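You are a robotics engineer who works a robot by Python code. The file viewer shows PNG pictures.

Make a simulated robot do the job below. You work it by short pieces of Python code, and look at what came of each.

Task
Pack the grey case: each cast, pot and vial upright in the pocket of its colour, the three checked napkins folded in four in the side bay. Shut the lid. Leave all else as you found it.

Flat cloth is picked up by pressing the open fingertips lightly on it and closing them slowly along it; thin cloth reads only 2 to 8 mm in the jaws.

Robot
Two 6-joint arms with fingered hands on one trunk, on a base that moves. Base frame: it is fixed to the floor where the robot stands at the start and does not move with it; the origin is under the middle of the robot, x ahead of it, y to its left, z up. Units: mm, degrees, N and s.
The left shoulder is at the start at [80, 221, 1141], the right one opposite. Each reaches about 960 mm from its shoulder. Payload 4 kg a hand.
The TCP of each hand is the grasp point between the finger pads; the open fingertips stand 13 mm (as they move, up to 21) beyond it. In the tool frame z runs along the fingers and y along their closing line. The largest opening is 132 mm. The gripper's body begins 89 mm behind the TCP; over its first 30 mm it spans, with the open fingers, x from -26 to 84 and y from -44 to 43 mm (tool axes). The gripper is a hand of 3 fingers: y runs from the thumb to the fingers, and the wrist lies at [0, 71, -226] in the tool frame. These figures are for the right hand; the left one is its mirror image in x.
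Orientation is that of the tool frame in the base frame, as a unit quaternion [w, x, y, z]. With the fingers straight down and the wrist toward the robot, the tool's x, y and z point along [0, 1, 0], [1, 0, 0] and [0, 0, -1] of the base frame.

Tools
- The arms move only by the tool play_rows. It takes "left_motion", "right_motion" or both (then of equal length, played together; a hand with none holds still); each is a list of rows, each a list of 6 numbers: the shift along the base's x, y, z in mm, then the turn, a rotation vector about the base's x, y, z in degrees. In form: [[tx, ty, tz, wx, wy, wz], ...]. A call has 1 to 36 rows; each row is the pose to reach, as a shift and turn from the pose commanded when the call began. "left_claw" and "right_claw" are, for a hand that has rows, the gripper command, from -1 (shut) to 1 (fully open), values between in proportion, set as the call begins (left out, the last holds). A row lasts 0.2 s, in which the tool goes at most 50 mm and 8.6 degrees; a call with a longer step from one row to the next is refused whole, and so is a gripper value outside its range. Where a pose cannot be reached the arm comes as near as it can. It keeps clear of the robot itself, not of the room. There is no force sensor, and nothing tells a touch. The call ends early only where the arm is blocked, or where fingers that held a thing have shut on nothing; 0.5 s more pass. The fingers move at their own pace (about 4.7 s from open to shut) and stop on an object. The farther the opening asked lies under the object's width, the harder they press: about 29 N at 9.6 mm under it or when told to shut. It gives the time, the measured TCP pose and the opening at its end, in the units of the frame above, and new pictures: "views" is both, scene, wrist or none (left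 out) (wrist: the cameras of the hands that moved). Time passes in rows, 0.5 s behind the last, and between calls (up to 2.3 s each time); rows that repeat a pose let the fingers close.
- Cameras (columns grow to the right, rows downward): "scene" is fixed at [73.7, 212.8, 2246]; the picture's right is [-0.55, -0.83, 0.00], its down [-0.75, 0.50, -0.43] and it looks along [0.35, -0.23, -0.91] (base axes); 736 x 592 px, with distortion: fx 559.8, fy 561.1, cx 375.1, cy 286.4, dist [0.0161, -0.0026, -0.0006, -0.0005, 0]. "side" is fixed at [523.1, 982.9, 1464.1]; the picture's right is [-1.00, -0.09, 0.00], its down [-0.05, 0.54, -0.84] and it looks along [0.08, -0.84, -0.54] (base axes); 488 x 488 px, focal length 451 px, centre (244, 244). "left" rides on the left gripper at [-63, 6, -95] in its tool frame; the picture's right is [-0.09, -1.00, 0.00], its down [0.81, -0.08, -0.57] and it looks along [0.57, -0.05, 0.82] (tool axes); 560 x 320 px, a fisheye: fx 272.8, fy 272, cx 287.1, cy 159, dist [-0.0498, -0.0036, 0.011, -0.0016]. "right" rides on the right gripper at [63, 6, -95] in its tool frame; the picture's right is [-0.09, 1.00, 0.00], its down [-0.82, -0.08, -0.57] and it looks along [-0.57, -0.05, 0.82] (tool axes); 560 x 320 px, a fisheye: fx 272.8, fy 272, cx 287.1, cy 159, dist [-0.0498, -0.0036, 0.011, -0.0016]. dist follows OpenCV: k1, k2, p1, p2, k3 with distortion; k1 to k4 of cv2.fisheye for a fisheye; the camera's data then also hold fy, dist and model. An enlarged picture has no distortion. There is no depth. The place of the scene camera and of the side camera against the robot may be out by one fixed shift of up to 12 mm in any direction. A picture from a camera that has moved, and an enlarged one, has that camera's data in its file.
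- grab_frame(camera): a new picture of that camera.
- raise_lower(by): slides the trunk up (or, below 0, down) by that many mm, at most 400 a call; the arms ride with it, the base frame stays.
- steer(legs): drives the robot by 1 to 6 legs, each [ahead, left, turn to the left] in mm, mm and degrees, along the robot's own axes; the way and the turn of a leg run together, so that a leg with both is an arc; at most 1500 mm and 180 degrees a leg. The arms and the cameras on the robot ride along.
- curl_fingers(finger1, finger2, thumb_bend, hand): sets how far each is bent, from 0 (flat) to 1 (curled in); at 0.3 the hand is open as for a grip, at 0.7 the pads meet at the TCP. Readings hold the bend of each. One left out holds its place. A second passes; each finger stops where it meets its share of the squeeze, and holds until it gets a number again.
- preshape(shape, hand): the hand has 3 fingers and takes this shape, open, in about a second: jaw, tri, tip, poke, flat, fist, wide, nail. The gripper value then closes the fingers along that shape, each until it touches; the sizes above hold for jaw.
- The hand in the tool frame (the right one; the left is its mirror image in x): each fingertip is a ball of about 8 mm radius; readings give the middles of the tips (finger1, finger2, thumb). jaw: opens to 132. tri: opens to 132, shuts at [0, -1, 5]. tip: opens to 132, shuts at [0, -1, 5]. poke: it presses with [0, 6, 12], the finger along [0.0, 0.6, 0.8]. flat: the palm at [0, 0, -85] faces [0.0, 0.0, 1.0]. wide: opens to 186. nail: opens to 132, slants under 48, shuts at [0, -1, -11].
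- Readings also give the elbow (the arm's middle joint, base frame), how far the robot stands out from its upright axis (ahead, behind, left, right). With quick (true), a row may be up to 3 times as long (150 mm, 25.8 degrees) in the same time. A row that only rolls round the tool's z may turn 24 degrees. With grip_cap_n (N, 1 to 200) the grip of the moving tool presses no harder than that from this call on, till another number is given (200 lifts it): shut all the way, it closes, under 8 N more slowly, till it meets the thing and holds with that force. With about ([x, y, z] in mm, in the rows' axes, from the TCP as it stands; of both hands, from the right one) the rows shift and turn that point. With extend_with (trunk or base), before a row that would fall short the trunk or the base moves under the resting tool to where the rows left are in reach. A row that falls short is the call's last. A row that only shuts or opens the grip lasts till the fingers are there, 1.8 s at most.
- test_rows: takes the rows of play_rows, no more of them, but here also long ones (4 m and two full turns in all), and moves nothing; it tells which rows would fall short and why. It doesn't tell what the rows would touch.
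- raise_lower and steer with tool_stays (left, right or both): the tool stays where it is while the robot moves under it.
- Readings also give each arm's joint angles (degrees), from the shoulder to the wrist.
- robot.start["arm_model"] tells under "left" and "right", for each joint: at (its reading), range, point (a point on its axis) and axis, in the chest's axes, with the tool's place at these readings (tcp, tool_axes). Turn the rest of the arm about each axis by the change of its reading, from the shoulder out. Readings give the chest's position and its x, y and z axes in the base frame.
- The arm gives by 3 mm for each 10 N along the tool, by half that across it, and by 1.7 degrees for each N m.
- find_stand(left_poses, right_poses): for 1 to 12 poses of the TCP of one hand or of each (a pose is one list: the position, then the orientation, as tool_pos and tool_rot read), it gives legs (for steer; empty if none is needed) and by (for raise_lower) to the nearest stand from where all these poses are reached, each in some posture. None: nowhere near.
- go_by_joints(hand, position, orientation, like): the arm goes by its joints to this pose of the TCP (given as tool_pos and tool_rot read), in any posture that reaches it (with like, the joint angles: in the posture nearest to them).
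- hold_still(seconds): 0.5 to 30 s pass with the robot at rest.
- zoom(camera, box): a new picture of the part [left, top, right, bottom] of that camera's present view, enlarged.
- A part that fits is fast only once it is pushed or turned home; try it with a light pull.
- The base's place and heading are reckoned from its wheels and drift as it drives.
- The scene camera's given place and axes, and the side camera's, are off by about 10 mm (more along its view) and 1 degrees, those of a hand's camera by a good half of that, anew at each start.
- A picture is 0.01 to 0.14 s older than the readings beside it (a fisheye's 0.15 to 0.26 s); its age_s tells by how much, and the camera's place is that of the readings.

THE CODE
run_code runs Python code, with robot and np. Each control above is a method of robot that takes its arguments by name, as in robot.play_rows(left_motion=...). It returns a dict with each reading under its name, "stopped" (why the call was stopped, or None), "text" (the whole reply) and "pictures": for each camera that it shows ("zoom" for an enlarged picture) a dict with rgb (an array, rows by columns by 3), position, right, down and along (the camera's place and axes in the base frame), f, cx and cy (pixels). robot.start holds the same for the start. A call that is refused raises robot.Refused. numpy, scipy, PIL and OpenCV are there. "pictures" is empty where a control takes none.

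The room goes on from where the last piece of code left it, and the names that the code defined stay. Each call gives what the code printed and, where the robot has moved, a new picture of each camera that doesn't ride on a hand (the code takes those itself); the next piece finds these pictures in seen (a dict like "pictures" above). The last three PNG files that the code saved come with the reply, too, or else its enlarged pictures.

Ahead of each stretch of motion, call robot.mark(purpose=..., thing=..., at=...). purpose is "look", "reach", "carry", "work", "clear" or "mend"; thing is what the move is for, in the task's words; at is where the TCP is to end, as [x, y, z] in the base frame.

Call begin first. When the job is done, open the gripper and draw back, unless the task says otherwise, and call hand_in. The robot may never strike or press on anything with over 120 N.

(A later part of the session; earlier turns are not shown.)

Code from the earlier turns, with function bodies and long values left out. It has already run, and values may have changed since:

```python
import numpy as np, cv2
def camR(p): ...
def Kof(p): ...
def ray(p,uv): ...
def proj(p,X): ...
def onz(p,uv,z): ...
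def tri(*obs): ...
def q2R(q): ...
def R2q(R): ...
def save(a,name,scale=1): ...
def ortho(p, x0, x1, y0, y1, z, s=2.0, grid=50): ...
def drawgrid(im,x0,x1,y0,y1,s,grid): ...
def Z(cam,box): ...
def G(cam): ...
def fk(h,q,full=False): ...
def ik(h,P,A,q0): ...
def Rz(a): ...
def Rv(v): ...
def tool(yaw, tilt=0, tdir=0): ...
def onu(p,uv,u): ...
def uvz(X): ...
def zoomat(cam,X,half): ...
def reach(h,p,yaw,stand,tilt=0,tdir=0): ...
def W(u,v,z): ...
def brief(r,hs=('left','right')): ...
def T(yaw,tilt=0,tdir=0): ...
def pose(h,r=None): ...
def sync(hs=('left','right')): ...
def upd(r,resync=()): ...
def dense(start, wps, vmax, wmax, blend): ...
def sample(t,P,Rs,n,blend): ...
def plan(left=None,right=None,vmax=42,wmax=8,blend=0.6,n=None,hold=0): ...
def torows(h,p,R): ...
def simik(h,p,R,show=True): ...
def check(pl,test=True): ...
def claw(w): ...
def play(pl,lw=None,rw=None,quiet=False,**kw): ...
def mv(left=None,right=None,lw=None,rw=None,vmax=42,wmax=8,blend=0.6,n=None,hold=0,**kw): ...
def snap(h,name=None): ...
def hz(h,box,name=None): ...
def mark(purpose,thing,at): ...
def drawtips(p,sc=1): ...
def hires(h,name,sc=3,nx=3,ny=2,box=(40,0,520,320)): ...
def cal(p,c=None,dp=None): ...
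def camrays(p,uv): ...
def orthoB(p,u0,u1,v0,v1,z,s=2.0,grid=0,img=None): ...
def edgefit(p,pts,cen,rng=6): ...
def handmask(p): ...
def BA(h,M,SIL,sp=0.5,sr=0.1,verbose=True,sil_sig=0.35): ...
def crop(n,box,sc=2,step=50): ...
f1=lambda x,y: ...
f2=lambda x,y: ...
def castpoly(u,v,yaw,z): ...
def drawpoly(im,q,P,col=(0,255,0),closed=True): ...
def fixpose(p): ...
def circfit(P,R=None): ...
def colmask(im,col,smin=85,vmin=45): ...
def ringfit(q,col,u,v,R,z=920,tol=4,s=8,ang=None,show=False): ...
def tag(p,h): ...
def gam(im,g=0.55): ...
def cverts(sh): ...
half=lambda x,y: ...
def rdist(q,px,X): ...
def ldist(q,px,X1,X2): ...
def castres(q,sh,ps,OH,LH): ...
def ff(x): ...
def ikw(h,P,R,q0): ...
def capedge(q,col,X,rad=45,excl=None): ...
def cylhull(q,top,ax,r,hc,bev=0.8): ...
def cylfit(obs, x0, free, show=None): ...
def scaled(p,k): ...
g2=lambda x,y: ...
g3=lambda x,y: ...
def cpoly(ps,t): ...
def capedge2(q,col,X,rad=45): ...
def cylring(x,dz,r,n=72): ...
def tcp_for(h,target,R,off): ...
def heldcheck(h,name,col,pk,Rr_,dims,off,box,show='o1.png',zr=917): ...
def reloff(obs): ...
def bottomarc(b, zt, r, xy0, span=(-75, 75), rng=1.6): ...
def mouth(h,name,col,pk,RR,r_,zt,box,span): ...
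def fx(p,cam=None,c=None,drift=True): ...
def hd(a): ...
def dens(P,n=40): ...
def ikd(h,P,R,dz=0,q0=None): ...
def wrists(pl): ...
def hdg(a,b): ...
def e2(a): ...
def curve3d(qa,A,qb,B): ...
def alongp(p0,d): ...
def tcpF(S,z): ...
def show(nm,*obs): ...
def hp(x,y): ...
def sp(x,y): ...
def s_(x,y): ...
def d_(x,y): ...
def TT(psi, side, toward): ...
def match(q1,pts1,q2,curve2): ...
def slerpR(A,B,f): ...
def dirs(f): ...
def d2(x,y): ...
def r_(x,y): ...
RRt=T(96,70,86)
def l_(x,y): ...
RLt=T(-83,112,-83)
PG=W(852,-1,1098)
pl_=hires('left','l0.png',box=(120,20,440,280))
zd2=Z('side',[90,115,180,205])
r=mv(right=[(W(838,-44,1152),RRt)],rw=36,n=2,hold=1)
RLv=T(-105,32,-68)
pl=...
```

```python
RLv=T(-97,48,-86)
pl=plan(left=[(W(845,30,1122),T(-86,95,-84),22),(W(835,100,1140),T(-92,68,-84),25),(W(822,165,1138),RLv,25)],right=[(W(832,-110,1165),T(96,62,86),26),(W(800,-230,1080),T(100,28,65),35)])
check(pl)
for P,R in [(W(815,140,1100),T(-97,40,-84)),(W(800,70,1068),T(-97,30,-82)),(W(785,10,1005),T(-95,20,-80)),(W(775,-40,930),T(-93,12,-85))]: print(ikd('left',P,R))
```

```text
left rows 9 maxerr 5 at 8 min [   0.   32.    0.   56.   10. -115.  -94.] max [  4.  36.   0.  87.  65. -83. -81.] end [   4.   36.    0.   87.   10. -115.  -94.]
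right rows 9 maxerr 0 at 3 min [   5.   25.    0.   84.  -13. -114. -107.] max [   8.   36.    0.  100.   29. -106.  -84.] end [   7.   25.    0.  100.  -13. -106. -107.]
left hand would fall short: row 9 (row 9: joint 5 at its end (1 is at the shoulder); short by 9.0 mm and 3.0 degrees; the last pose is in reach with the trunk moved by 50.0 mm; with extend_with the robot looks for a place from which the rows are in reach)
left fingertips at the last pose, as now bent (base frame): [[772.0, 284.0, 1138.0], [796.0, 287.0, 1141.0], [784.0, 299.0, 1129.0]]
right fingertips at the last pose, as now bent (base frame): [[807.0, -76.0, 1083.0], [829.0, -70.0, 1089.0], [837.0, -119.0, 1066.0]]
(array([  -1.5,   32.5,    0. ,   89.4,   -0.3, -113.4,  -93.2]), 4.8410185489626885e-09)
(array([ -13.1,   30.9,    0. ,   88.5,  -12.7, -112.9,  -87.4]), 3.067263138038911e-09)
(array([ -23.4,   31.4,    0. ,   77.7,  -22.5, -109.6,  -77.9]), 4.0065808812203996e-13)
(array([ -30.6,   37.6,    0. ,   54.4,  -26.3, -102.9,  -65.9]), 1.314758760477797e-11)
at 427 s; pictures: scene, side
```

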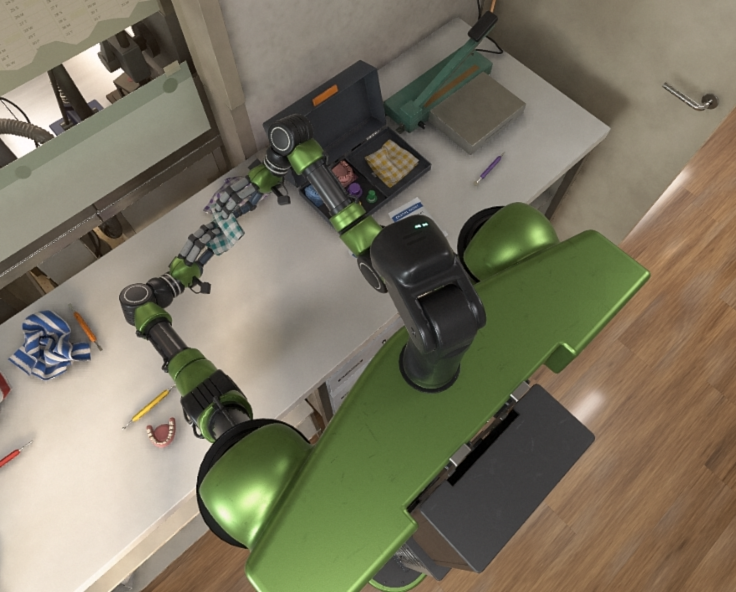

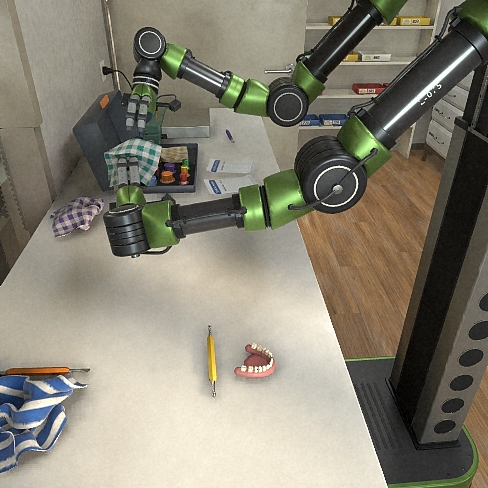

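```python
RLv=T(-98,50,-82)
pl=plan(left=[(W(845,30,1122),T(-86,95,-84),22),(W(835,100,1135),T(-92,68,-83),25),(W(826,165,1128),RLv,25)],right=[(W(832,-110,1165),T(96,62,86),26),(W(800,-230,1080),T(100,28,65),35)])
check(pl)
r=play(pl,grip_cap_n=12); print(r['left_fingertips'])
zt=Z('scene',[130,215,260,345]); qs=fx(zt,'scene'); save(gam(zt['rgb'],0.8),'z1.png',1.4)
zd2=Z('side',[60,150,210,300]); qd2=fx(zd2,'side'); save(gam(zd2['rgb'],0.8),'z2.png',1.8)
p=G('left'); pr=G('right'); save(gam(np.vstack([p['rgb'],pr['rgb']]),0.8),'lr.png',1.8)
```

```text
left rows 9 maxerr 0 at 0 min [   0.   31.    0.   56.   11. -111.  -94.] max [  5.  33.   0.  90.  65. -83. -81.] end [   5.   33.    0.   90.   11. -111.  -94.]
right rows 9 maxerr 0 at 3 min [   5.   25.    0.   84.  -13. -114. -107.] max [   8.   36.    0.  100.   29. -106.  -84.] end [   7.   25.    0.  100.  -13. -106. -107.]
every row is in reach
left fingertips at the last pose, as now bent (base frame): [[777.0, 285.0, 1128.0], [800.0, 288.0, 1132.0], [789.0, 299.0, 1119.0]]
right fingertips at the last pose, as now bent (base frame): [[807.0, -76.0, 1083.0], [829.0, -70.0, 1089.0], [837.0, -119.0, 1066.0]]
t 429.1 stopped None base [157.4, 41.5, 9.9] chest z 1465.7
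  left uvz [ 824.8  165.1 1128.5] yaw -105.7 tilt 49.8 w 0.0 q [   5.   33.    0.   90.   11. -112.  -94.]
  right uvz [ 800.  -230.6 1080.4] yaw 103.3 tilt 28.0 w 37.1 q [   8.   25.    0.  101.  -13. -106. -107.]
  off cmd left [-1.2  0.1  0.5] 0.25 deg
  off cmd right [-0.  -0.6  0.4] 0.14 deg
[[-12.1, 7.6, 6.2], [12.2, 7.1, 6.5], [-0.1, -9.0, 4.8]]
at 430 s; pictures: scene, side, z1.png, z2.png, lr.png
```

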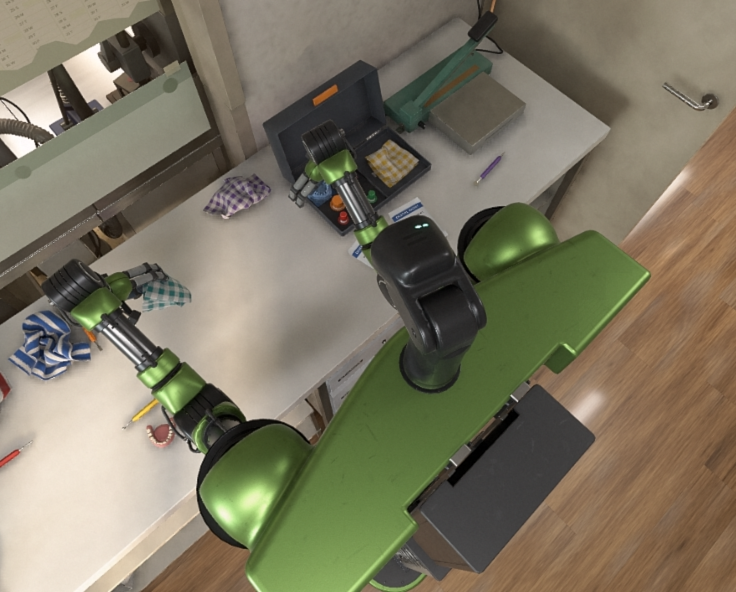

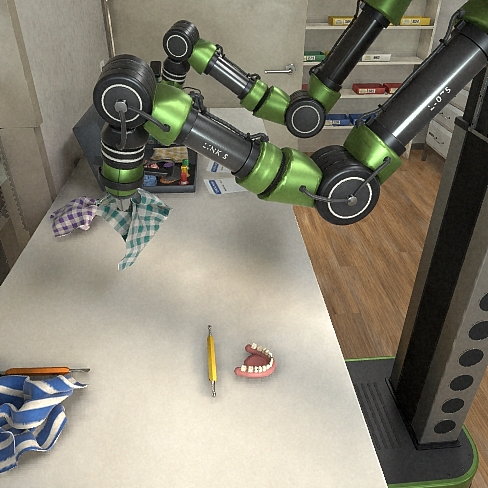

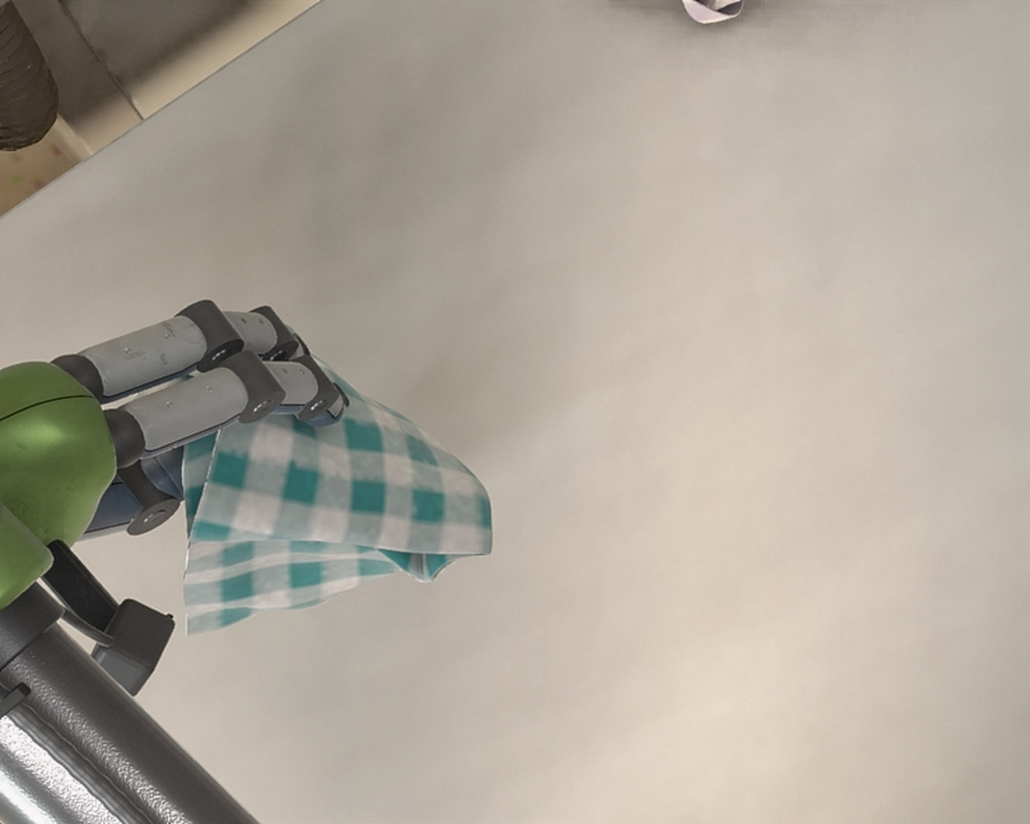

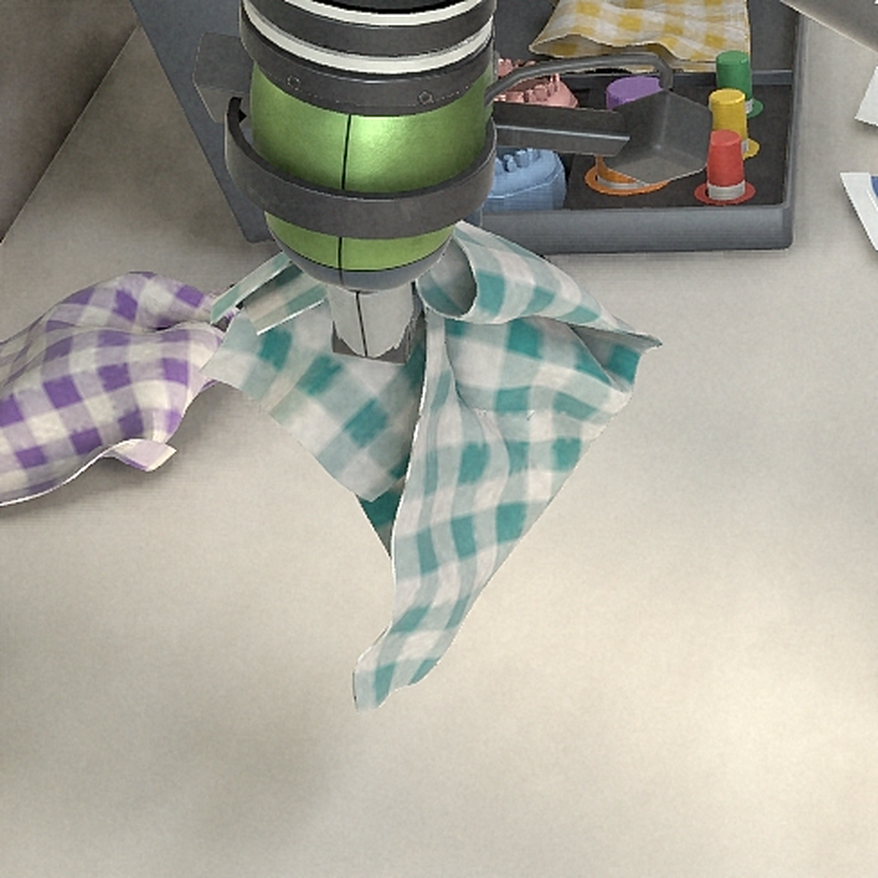

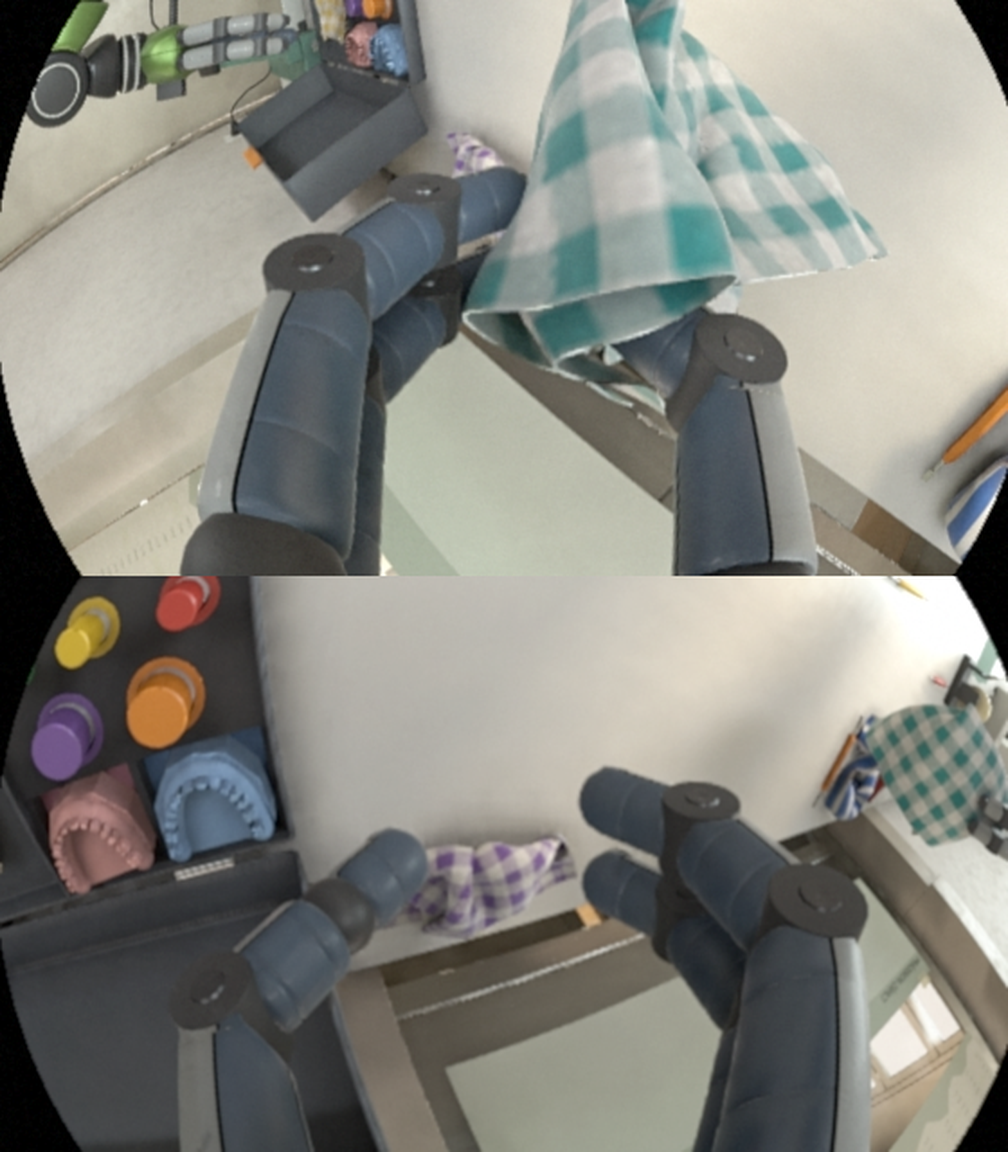

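```python
zd2=Z('side',[92,185,180,273]); qd2=fx(zd2,'side'); save(gam(zd2['rgb'],0.8),'z2.png',2.2)
pl_=hires('left','l0.png',box=(240,0,520,260)); qlc=cal(pl_); save(gam(pl_['rgb'][0:780,720:1560],0.8),'l1.png',1.3)
zr=robot.zoom(camera='right',box=[455,50,560,170])['pictures']['zoom']; save(gam(zr['rgb'],0.8),'zr.png',1.6)
```

```text
at 430 s; pictures: z2.png, l1.png, zr.png
```

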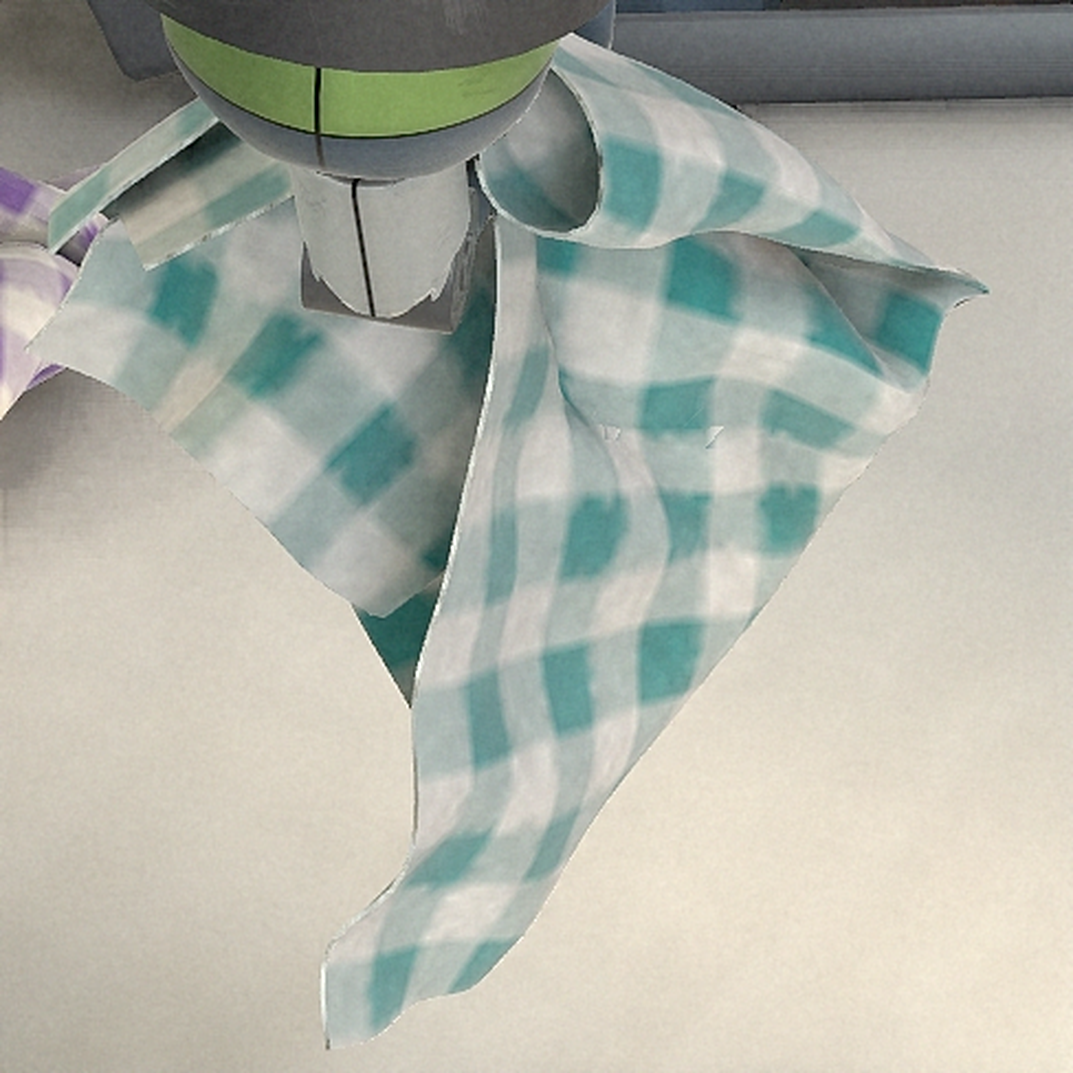

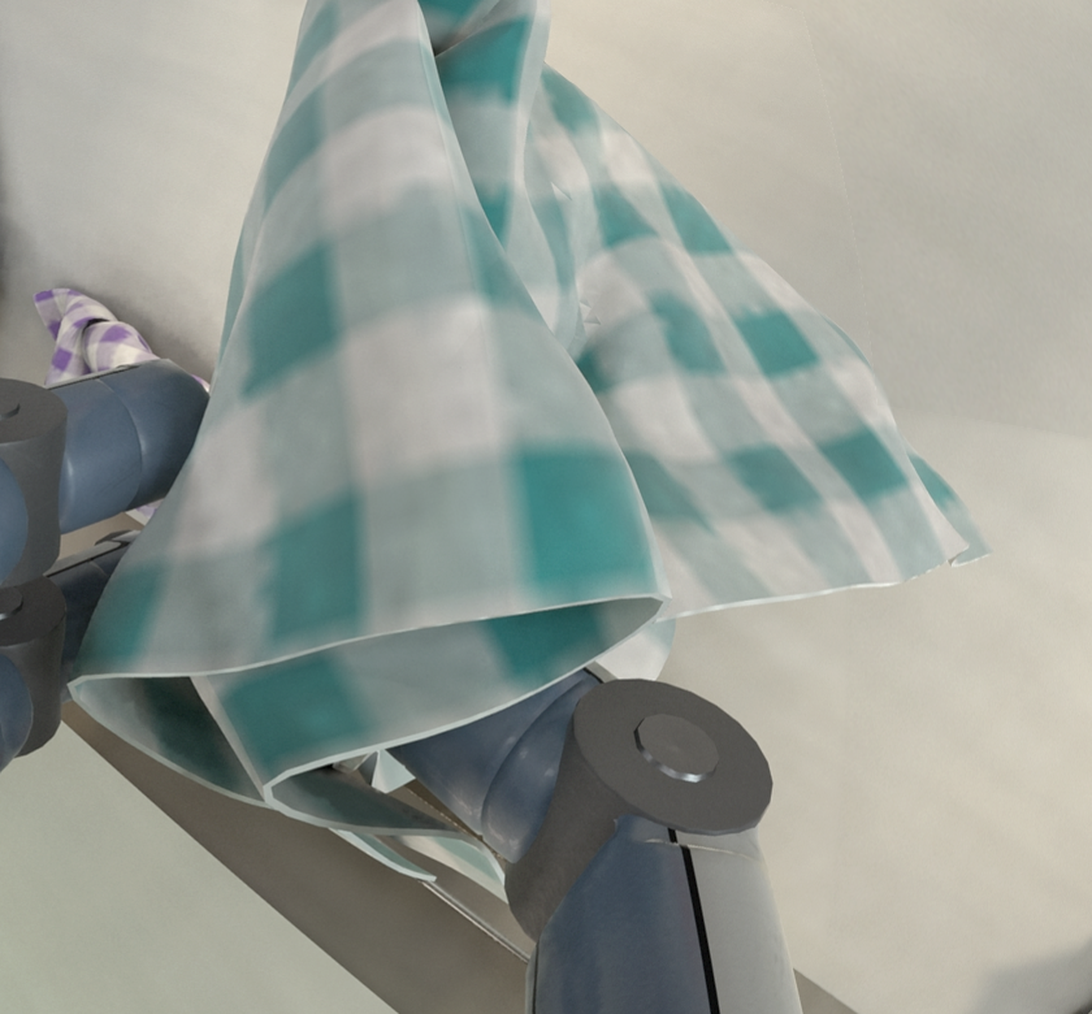

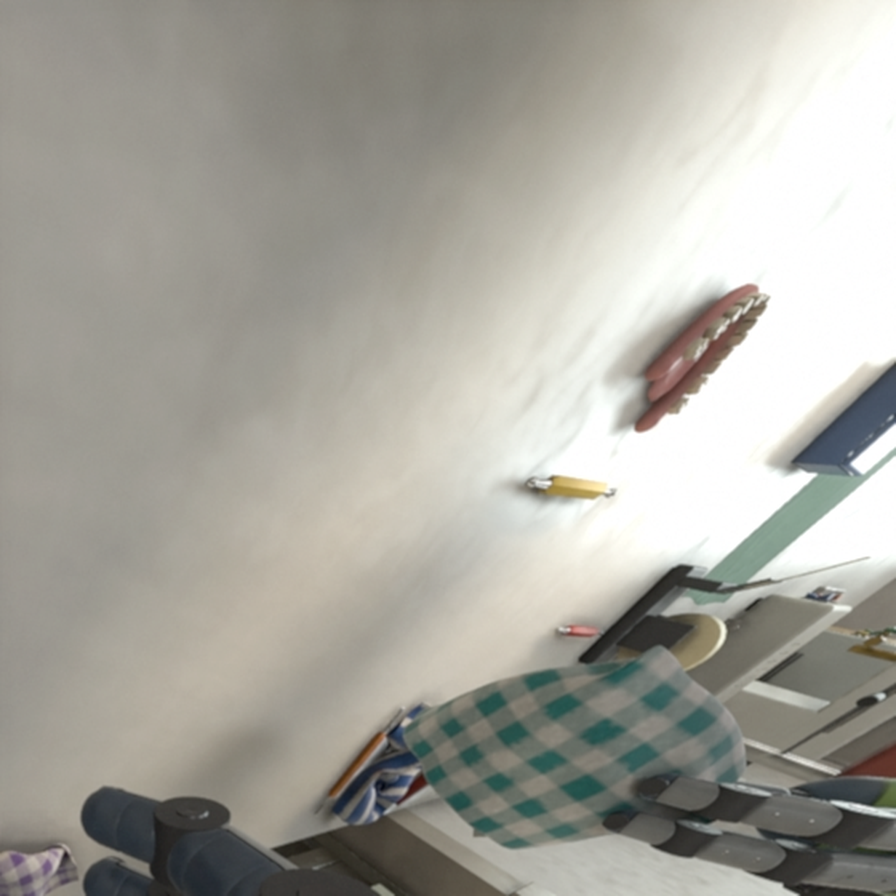

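```python
def d2(x,y): return (x/2.2,y/2.2)
def l_(x,y): return (x/1.3+720,y/1.3)
def s4(x,y): return (x/1.4,y/1.4)
print('A',[np.round(v,1) for v in (lambda X:(uvz(X[0]),X[1]))(tri((qd2,d2(328,1047)),(qs,s4(187,635)),(qlc,l_(990,553))))])
print('S',[np.round(v,1) for v in (lambda X:(uvz(X[0]),X[1]))(tri((qd2,d2(988,292)),(qs,s4(490,553))))])
print('S2',[np.round(v,1) for v in (lambda X:(uvz(X[0]),X[1]))(tri((qd2,d2(925,400)),(qs,s4(430,582))))])
print('left apex',[np.round(v,1) for v in (lambda X:(uvz(X[0]),X[1]))(tri((qd2,d2(530,228)),(qs,s4(190,540)),(qlc,l_(665,600))))])
print('E1'); _=match(qd2,[d2(*a) for a in [(410,860),(415,700),(460,530),(490,380),(497,240)]],qlc,[l_(*a) for a in [(990,553),(900,582),(780,605),(660,620),(560,640)]])
pr=hires('right','r0.png',box=(470,50,560,160)); qr=cal(pr); save(gam(pr['rgb'][150:480,1410:1680],0.7),'r1.png',3)
```

```text
A [array([ 847. ,  238.6, 1005.4]), array([2.3, 5.1, 3. ])]
S [array([ 754.4,  138.9, 1072.9]), array([0., 0.])]
S2 [array([ 763.3,  160.9, 1066.4]), array([0., 0.])]
left apex [array([ 805.3,  214.1, 1122.1]), array([3.7, 3.8, 1.3])]
E1
[ 832.8  238.9 1038.7] [0.1 0.1]
[ 830.2  230.4 1059.8] [0.1 0.1]
[ 821.5  225.1 1083.9] [0. 0.]
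[ 815.5  218.9 1103.9] [0.1 0.1]
[ 813.7  209.4 1120.6] [0. 0.]
at 430 s; pictures: r1.png
```

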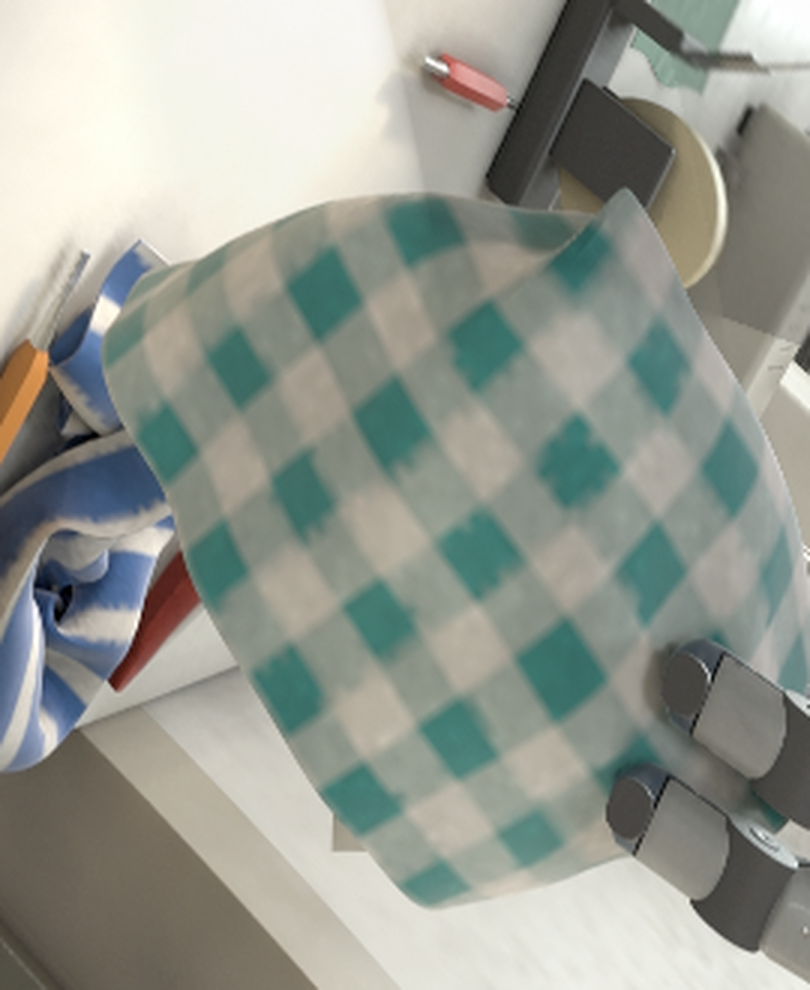

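```python
RRa=T(110,85,20)
pl=plan(left=[(W(826,10,1160),RLv,22)],right=[(W(760,-170,1070),T(105,55,35)),(W(715,-30,1052),RRa)])
check(pl); print(wrists(pl))
print(ikd('right',W(835,72,1050),RRa), ikd('right',W(835,-70,1000),RRa))
```

```text
left rows 9 maxerr 0 at 6 min [ -11.   33.    0.   90.    8. -113.  -92.] max [   3.   37.    0.   91.   11. -112.  -79.] end [ -11.   37.    0.   90.    8. -112.  -79.]
right rows 9 maxerr 0 at 1 min [ -35.  -16.    0.  108.  -84. -100. -103.] max [  7.  18.   0. 123. -10. -48.  -9.] end [-35. -15.   0. 108. -84. -56.  -9.]
every row is in reach
left fingertips at the last pose, as now bent (base frame): [[802.0, 132.0, 1160.0], [825.0, 135.0, 1164.0], [814.0, 146.0, 1151.0]]
right fingertips at the last pose, as now bent (base frame): [[701.0, 111.0, 1040.0], [703.0, 111.0, 1064.0], [727.0, 64.0, 1052.0]]
[534. 516. 503. 491. 475. 458. 449. 448. 456.]
(array([-36.5,   8.9,   0. ,  82.2, -84.8, -57.4,  -7. ]), 2.6737932168072045e-10) (array([-18.7,  -0.6,   0. ,  85.3, -90.7, -39.3,   0.8]), 3.66481859529703e-13)
at 430 s; pictures: scene, side
```

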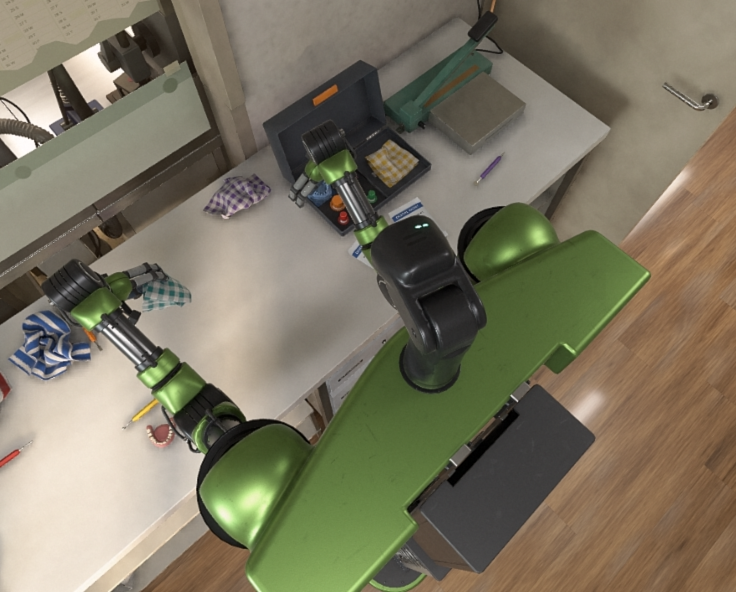

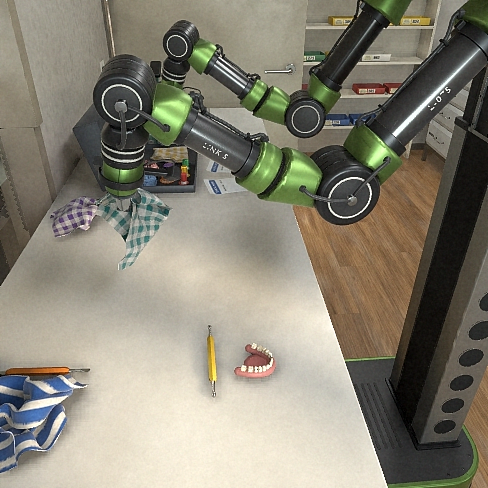

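```python
mark('mend','teal checked napkin',W(750,45,1052))
pl=plan(left=[(W(826,10,1160),RLv,22)],right=[(W(735,-150,1065),T(105,55,35)),(W(700,-20,1050),T(110,80,22)),(W(745,42,1050),RRa)])
check(pl)
r=play(pl,rw=36)
pr=hires('right','r0.png',box=(100,0,460,300)); qr=cal(pr); save(gam(pr['rgb'][0:900,300:1380],0.7),'r1.png',1)
zt=Z('scene',[160,195,280,315]); qs=fx(zt,'scene'); save(gam(zt['rgb'],0.8),'z1.png',1.4)
zd2=Z('side',[90,130,200,240]); qd2=fx(zd2,'side'); save(gam(zd2['rgb'],0.8),'z2.png',2)
```

```text
left rows 10 maxerr 0 at 9 min [ -11.   33.    0.   90.    8. -113.  -92.] max [   3.   37.    0.   91.   11. -112.  -79.] end [ -11.   37.    0.   90.    8. -112.  -79.]
right rows 10 maxerr 0 at 3 min [ -42.  -17.    0.   98.  -84. -100. -103.] max [  6.  17.   0. 126. -11. -52.  -9.] end [-42.  -5.   0.  98. -84. -63.  -9.]
every row is in reach
left fingertips at the last pose, as now bent (base frame): [[802.0, 132.0, 1160.0], [825.0, 135.0, 1164.0], [814.0, 146.0, 1151.0]]
right fingertips at the last pose, as now bent (base frame): [[719.0, 187.0, 1038.0], [721.0, 187.0, 1062.0], [745.0, 140.0, 1050.0]]
t 433.6 stopped None base [157.4, 41.5, 9.9] chest z 1465.7
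  left uvz [ 825.1   10.2 1161.1] yaw -105.8 tilt 50.0 w 0.0 q [ -11.   37.    0.   90.    8. -113.  -79.]
  right uvz [ 745.6   41.5 1050.1] yaw 109.8 tilt 85.0 w 37.1 q [-42.  -5.   0.  98. -84. -63.  -9.]
  off cmd left [-0.9  0.2  1.1] 0.16 deg
  off cmd right [ 0.6 -0.5  0.1] 0.22 deg
at 434 s; pictures: scene, side, r1.png, z1.png, z2.png
```

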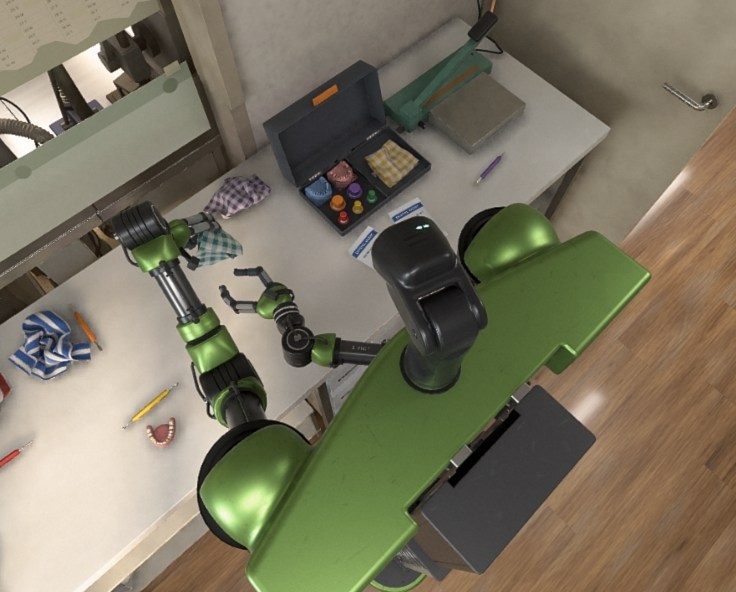

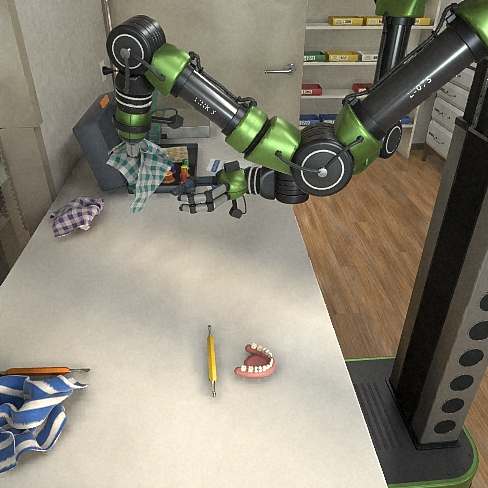

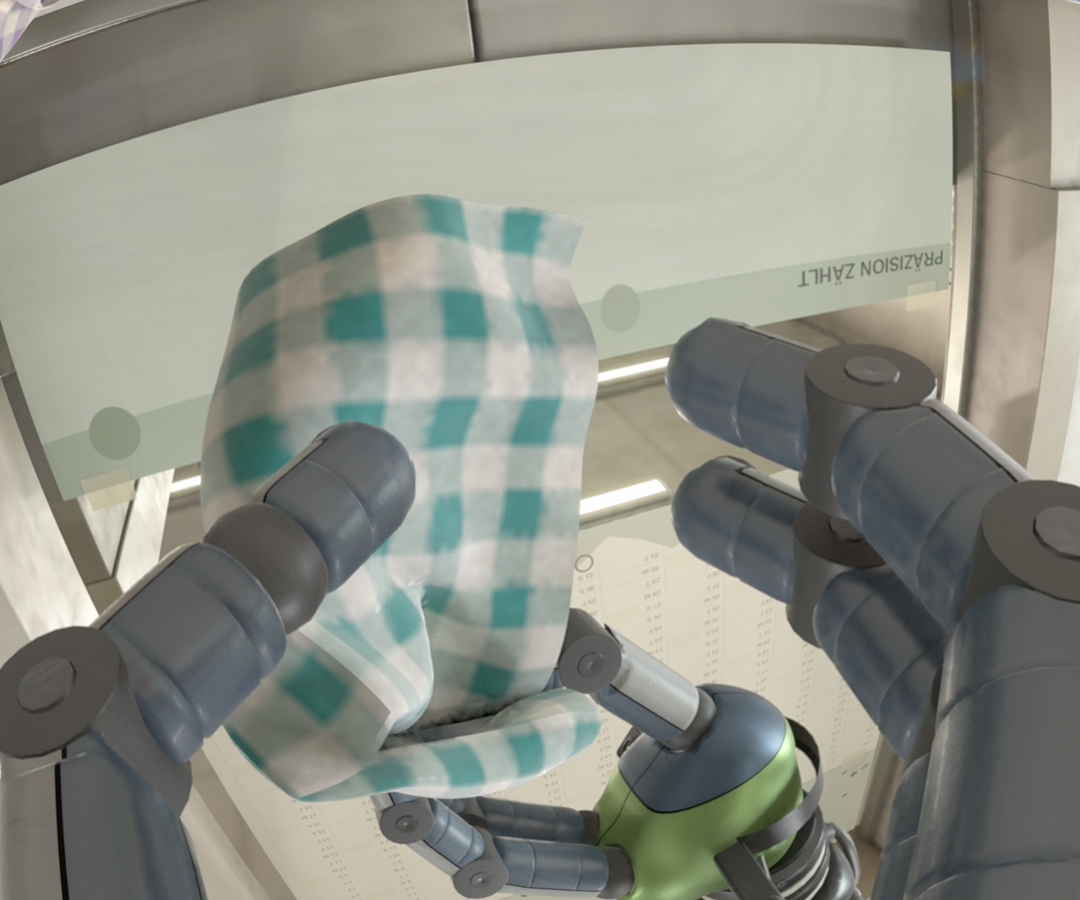

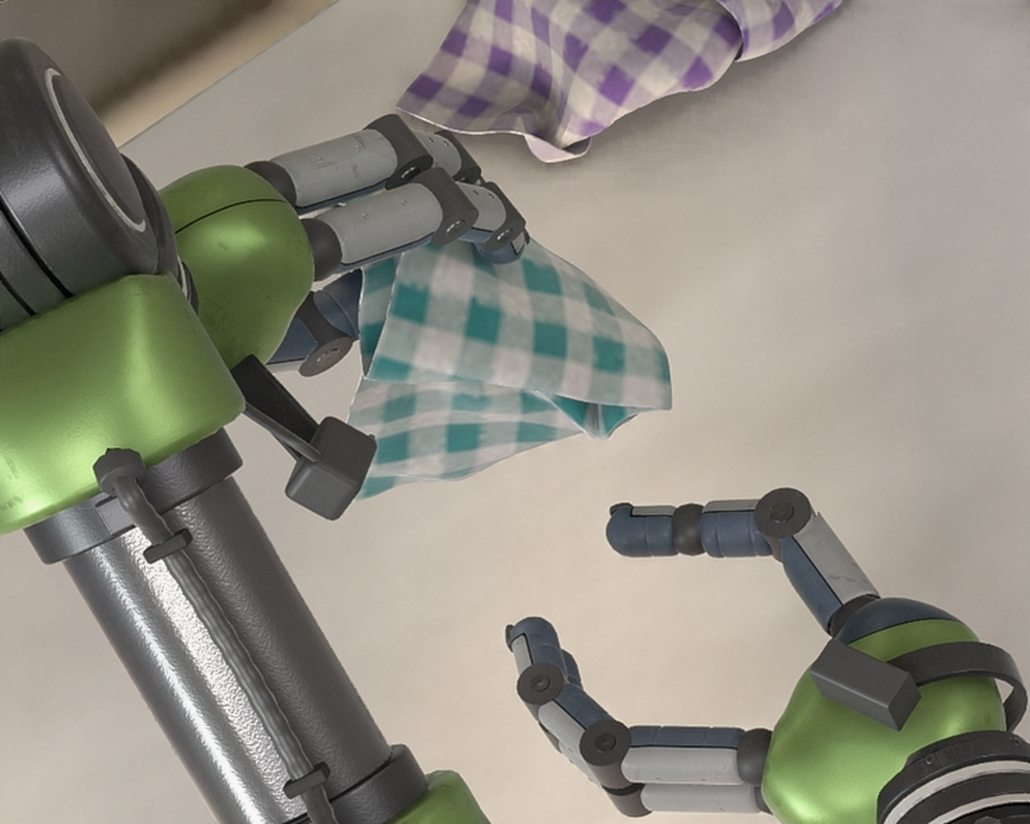

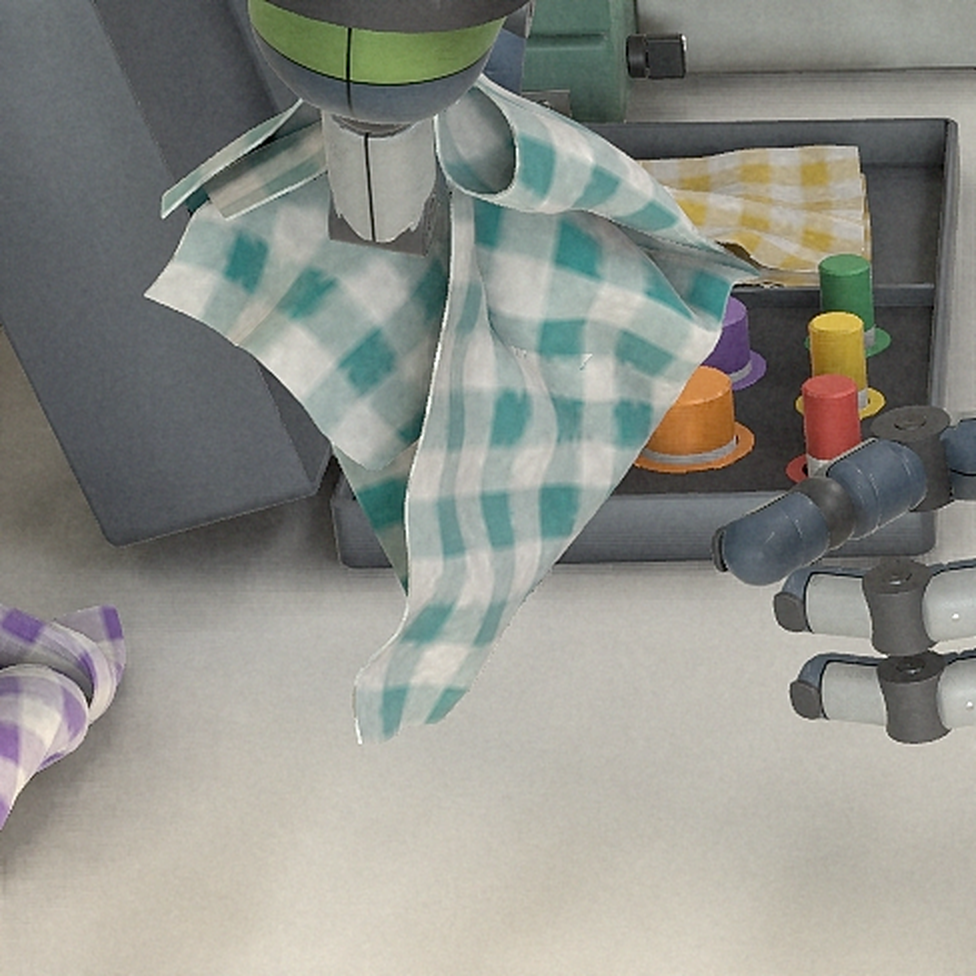

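```python
def r_(x,y): return (x+300,y)
for nm,a,b in [('T2',(582,228),(360,743)),('sq1',(523,232),(395,712)),('sq2',(440,213),(452,705)),('sq12',(535,320),(420,622)),('sq22',(462,313),(490,620)),('sq13',(535,420),(450,525)),('sq23',(450,420),(502,520)),('sq33',(360,412),(562,510)),('sq14',(520,515),(455,420)),('sq24',(447,515),(510,415))]:
    X=tri((qr,r_(*a)),(qd2,d_(*b))); print(nm,uvz(X[0]),np.round(X[1],1))
```

```text
T2 [ 844.4   86.7 1038.7] [0.4 0.4]
sq1 [ 839.    69.4 1036.4] [0.2 0.2]
sq2 [ 829.7   48.3 1026.4] [0.5 0.5]
sq12 [ 831.1   67.1 1057.3] [0.9 0.9]
sq22 [ 818.5   47.6 1047.6] [0.8 0.8]
sq13 [ 822.4   61.7 1078.9] [0.6 0.6]
sq23 [ 814.    40.3 1069.7] [0.7 0.7]
sq33 [ 803.7   20.2 1060.2] [2.8 2.8]
sq14 [ 819.3   54.  1101.5] [0.2 0.2]
sq24 [ 810.7   34.7 1092.3] [1.8 1.8]
at 434 s; pictures: none, as the robot has not moved
```

```python
RLw=T(-176,22,-150); RRw=T(175,42,90)
pl=plan(left=[(W(822,20,1163),T(-110,46,-90)),(W(790,70,1168),RLw)],right=[(W(700,-30,1055),T(112,78,24)),(W(740,-150,1120),T(140,50,50)),(W(815,-150,1185),RRw)])
check(pl); print(wrists(pl))
```

```text
left rows 12 maxerr 0 at 9 min [ -14.   38.    0.   85.    2. -112. -158.] max [ -11.   42.    0.   88.    6. -108.  -86.] end [ -14.   42.    0.   88.    2. -108. -158.]
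right rows 12 maxerr 0 at 10 min [ -38.  -18.    0.  101.  -78.  -89. -156.] max [ 11.  30.   0. 129.  36. -42. -16.] end [  11.   30.    0.  101.   36.  -89. -156.]
every row is in reach
left fingertips at the last pose, as now bent (base frame): [[755.0, 205.0, 1163.0], [762.0, 183.0, 1166.0], [774.0, 198.0, 1161.0]]
right fingertips at the last pose, as now bent (base frame): [[803.0, -24.0, 1175.0], [802.0, -6.0, 1191.0], [855.0, -11.0, 1181.0]]
[436. 455. 459. 456. 453. 451. 450. 444. 435. 427. 419. 412.]
at 434 s; pictures: scene, side
```

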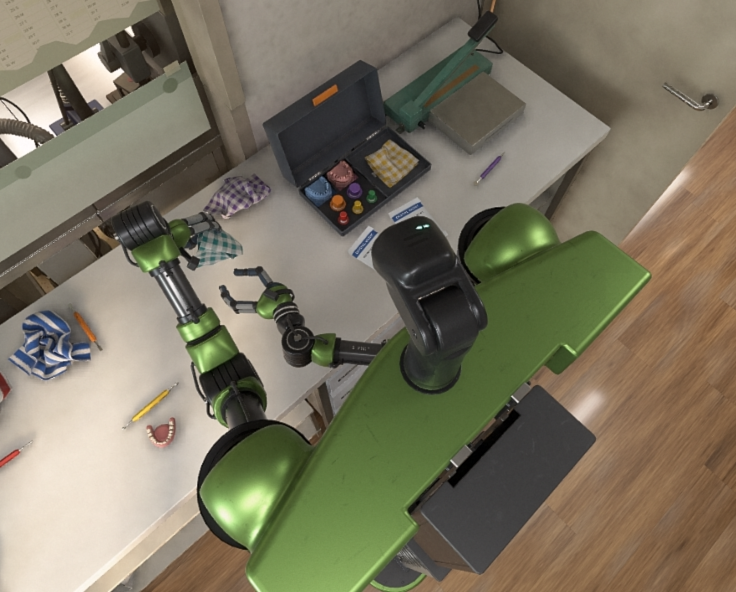

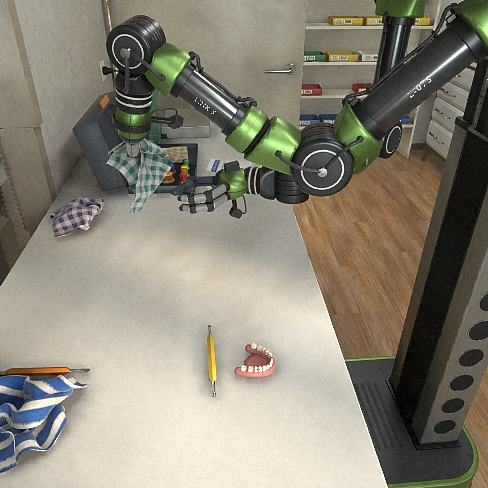

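```python
mark('mend','teal checked napkin',W(815,-150,1185))
r=play(pl)
pr=hires('right','r0.png',box=(120,60,460,320)); qr=cal(pr); save(gam(pr['rgb'][180:960,360:1380],0.7),'r1.png',1.1)
zt=Z('scene',[150,190,280,320]); qs=fx(zt,'scene'); save(gam(zt['rgb'],0.8),'z1.png',1.4)
zd2=Z('side',[95,130,205,240]); qd2=fx(zd2,'side'); save(gam(zd2['rgb'],0.8),'z2.png',2)
```

```text
t 437.9 stopped None base [157.4, 41.5, 9.9] chest z 1465.7
  left uvz [ 789.5   69.7 1168.4] yaw -177.7 tilt 22.2 w 0.0 q [ -14.   42.    0.   88.    2. -108. -158.]
  right uvz [ 815.7 -150.7 1185.1] yaw 175.9 tilt 42.3 w 37.1 q [  11.   30.    0.  101.   36.  -90. -156.]
  off cmd left [-0.5 -0.3  0.4] 0.20 deg
  off cmd right [ 0.7 -0.7  0.1] 0.54 deg
at 438 s; pictures: scene, side, r1.png, z1.png, z2.png
```

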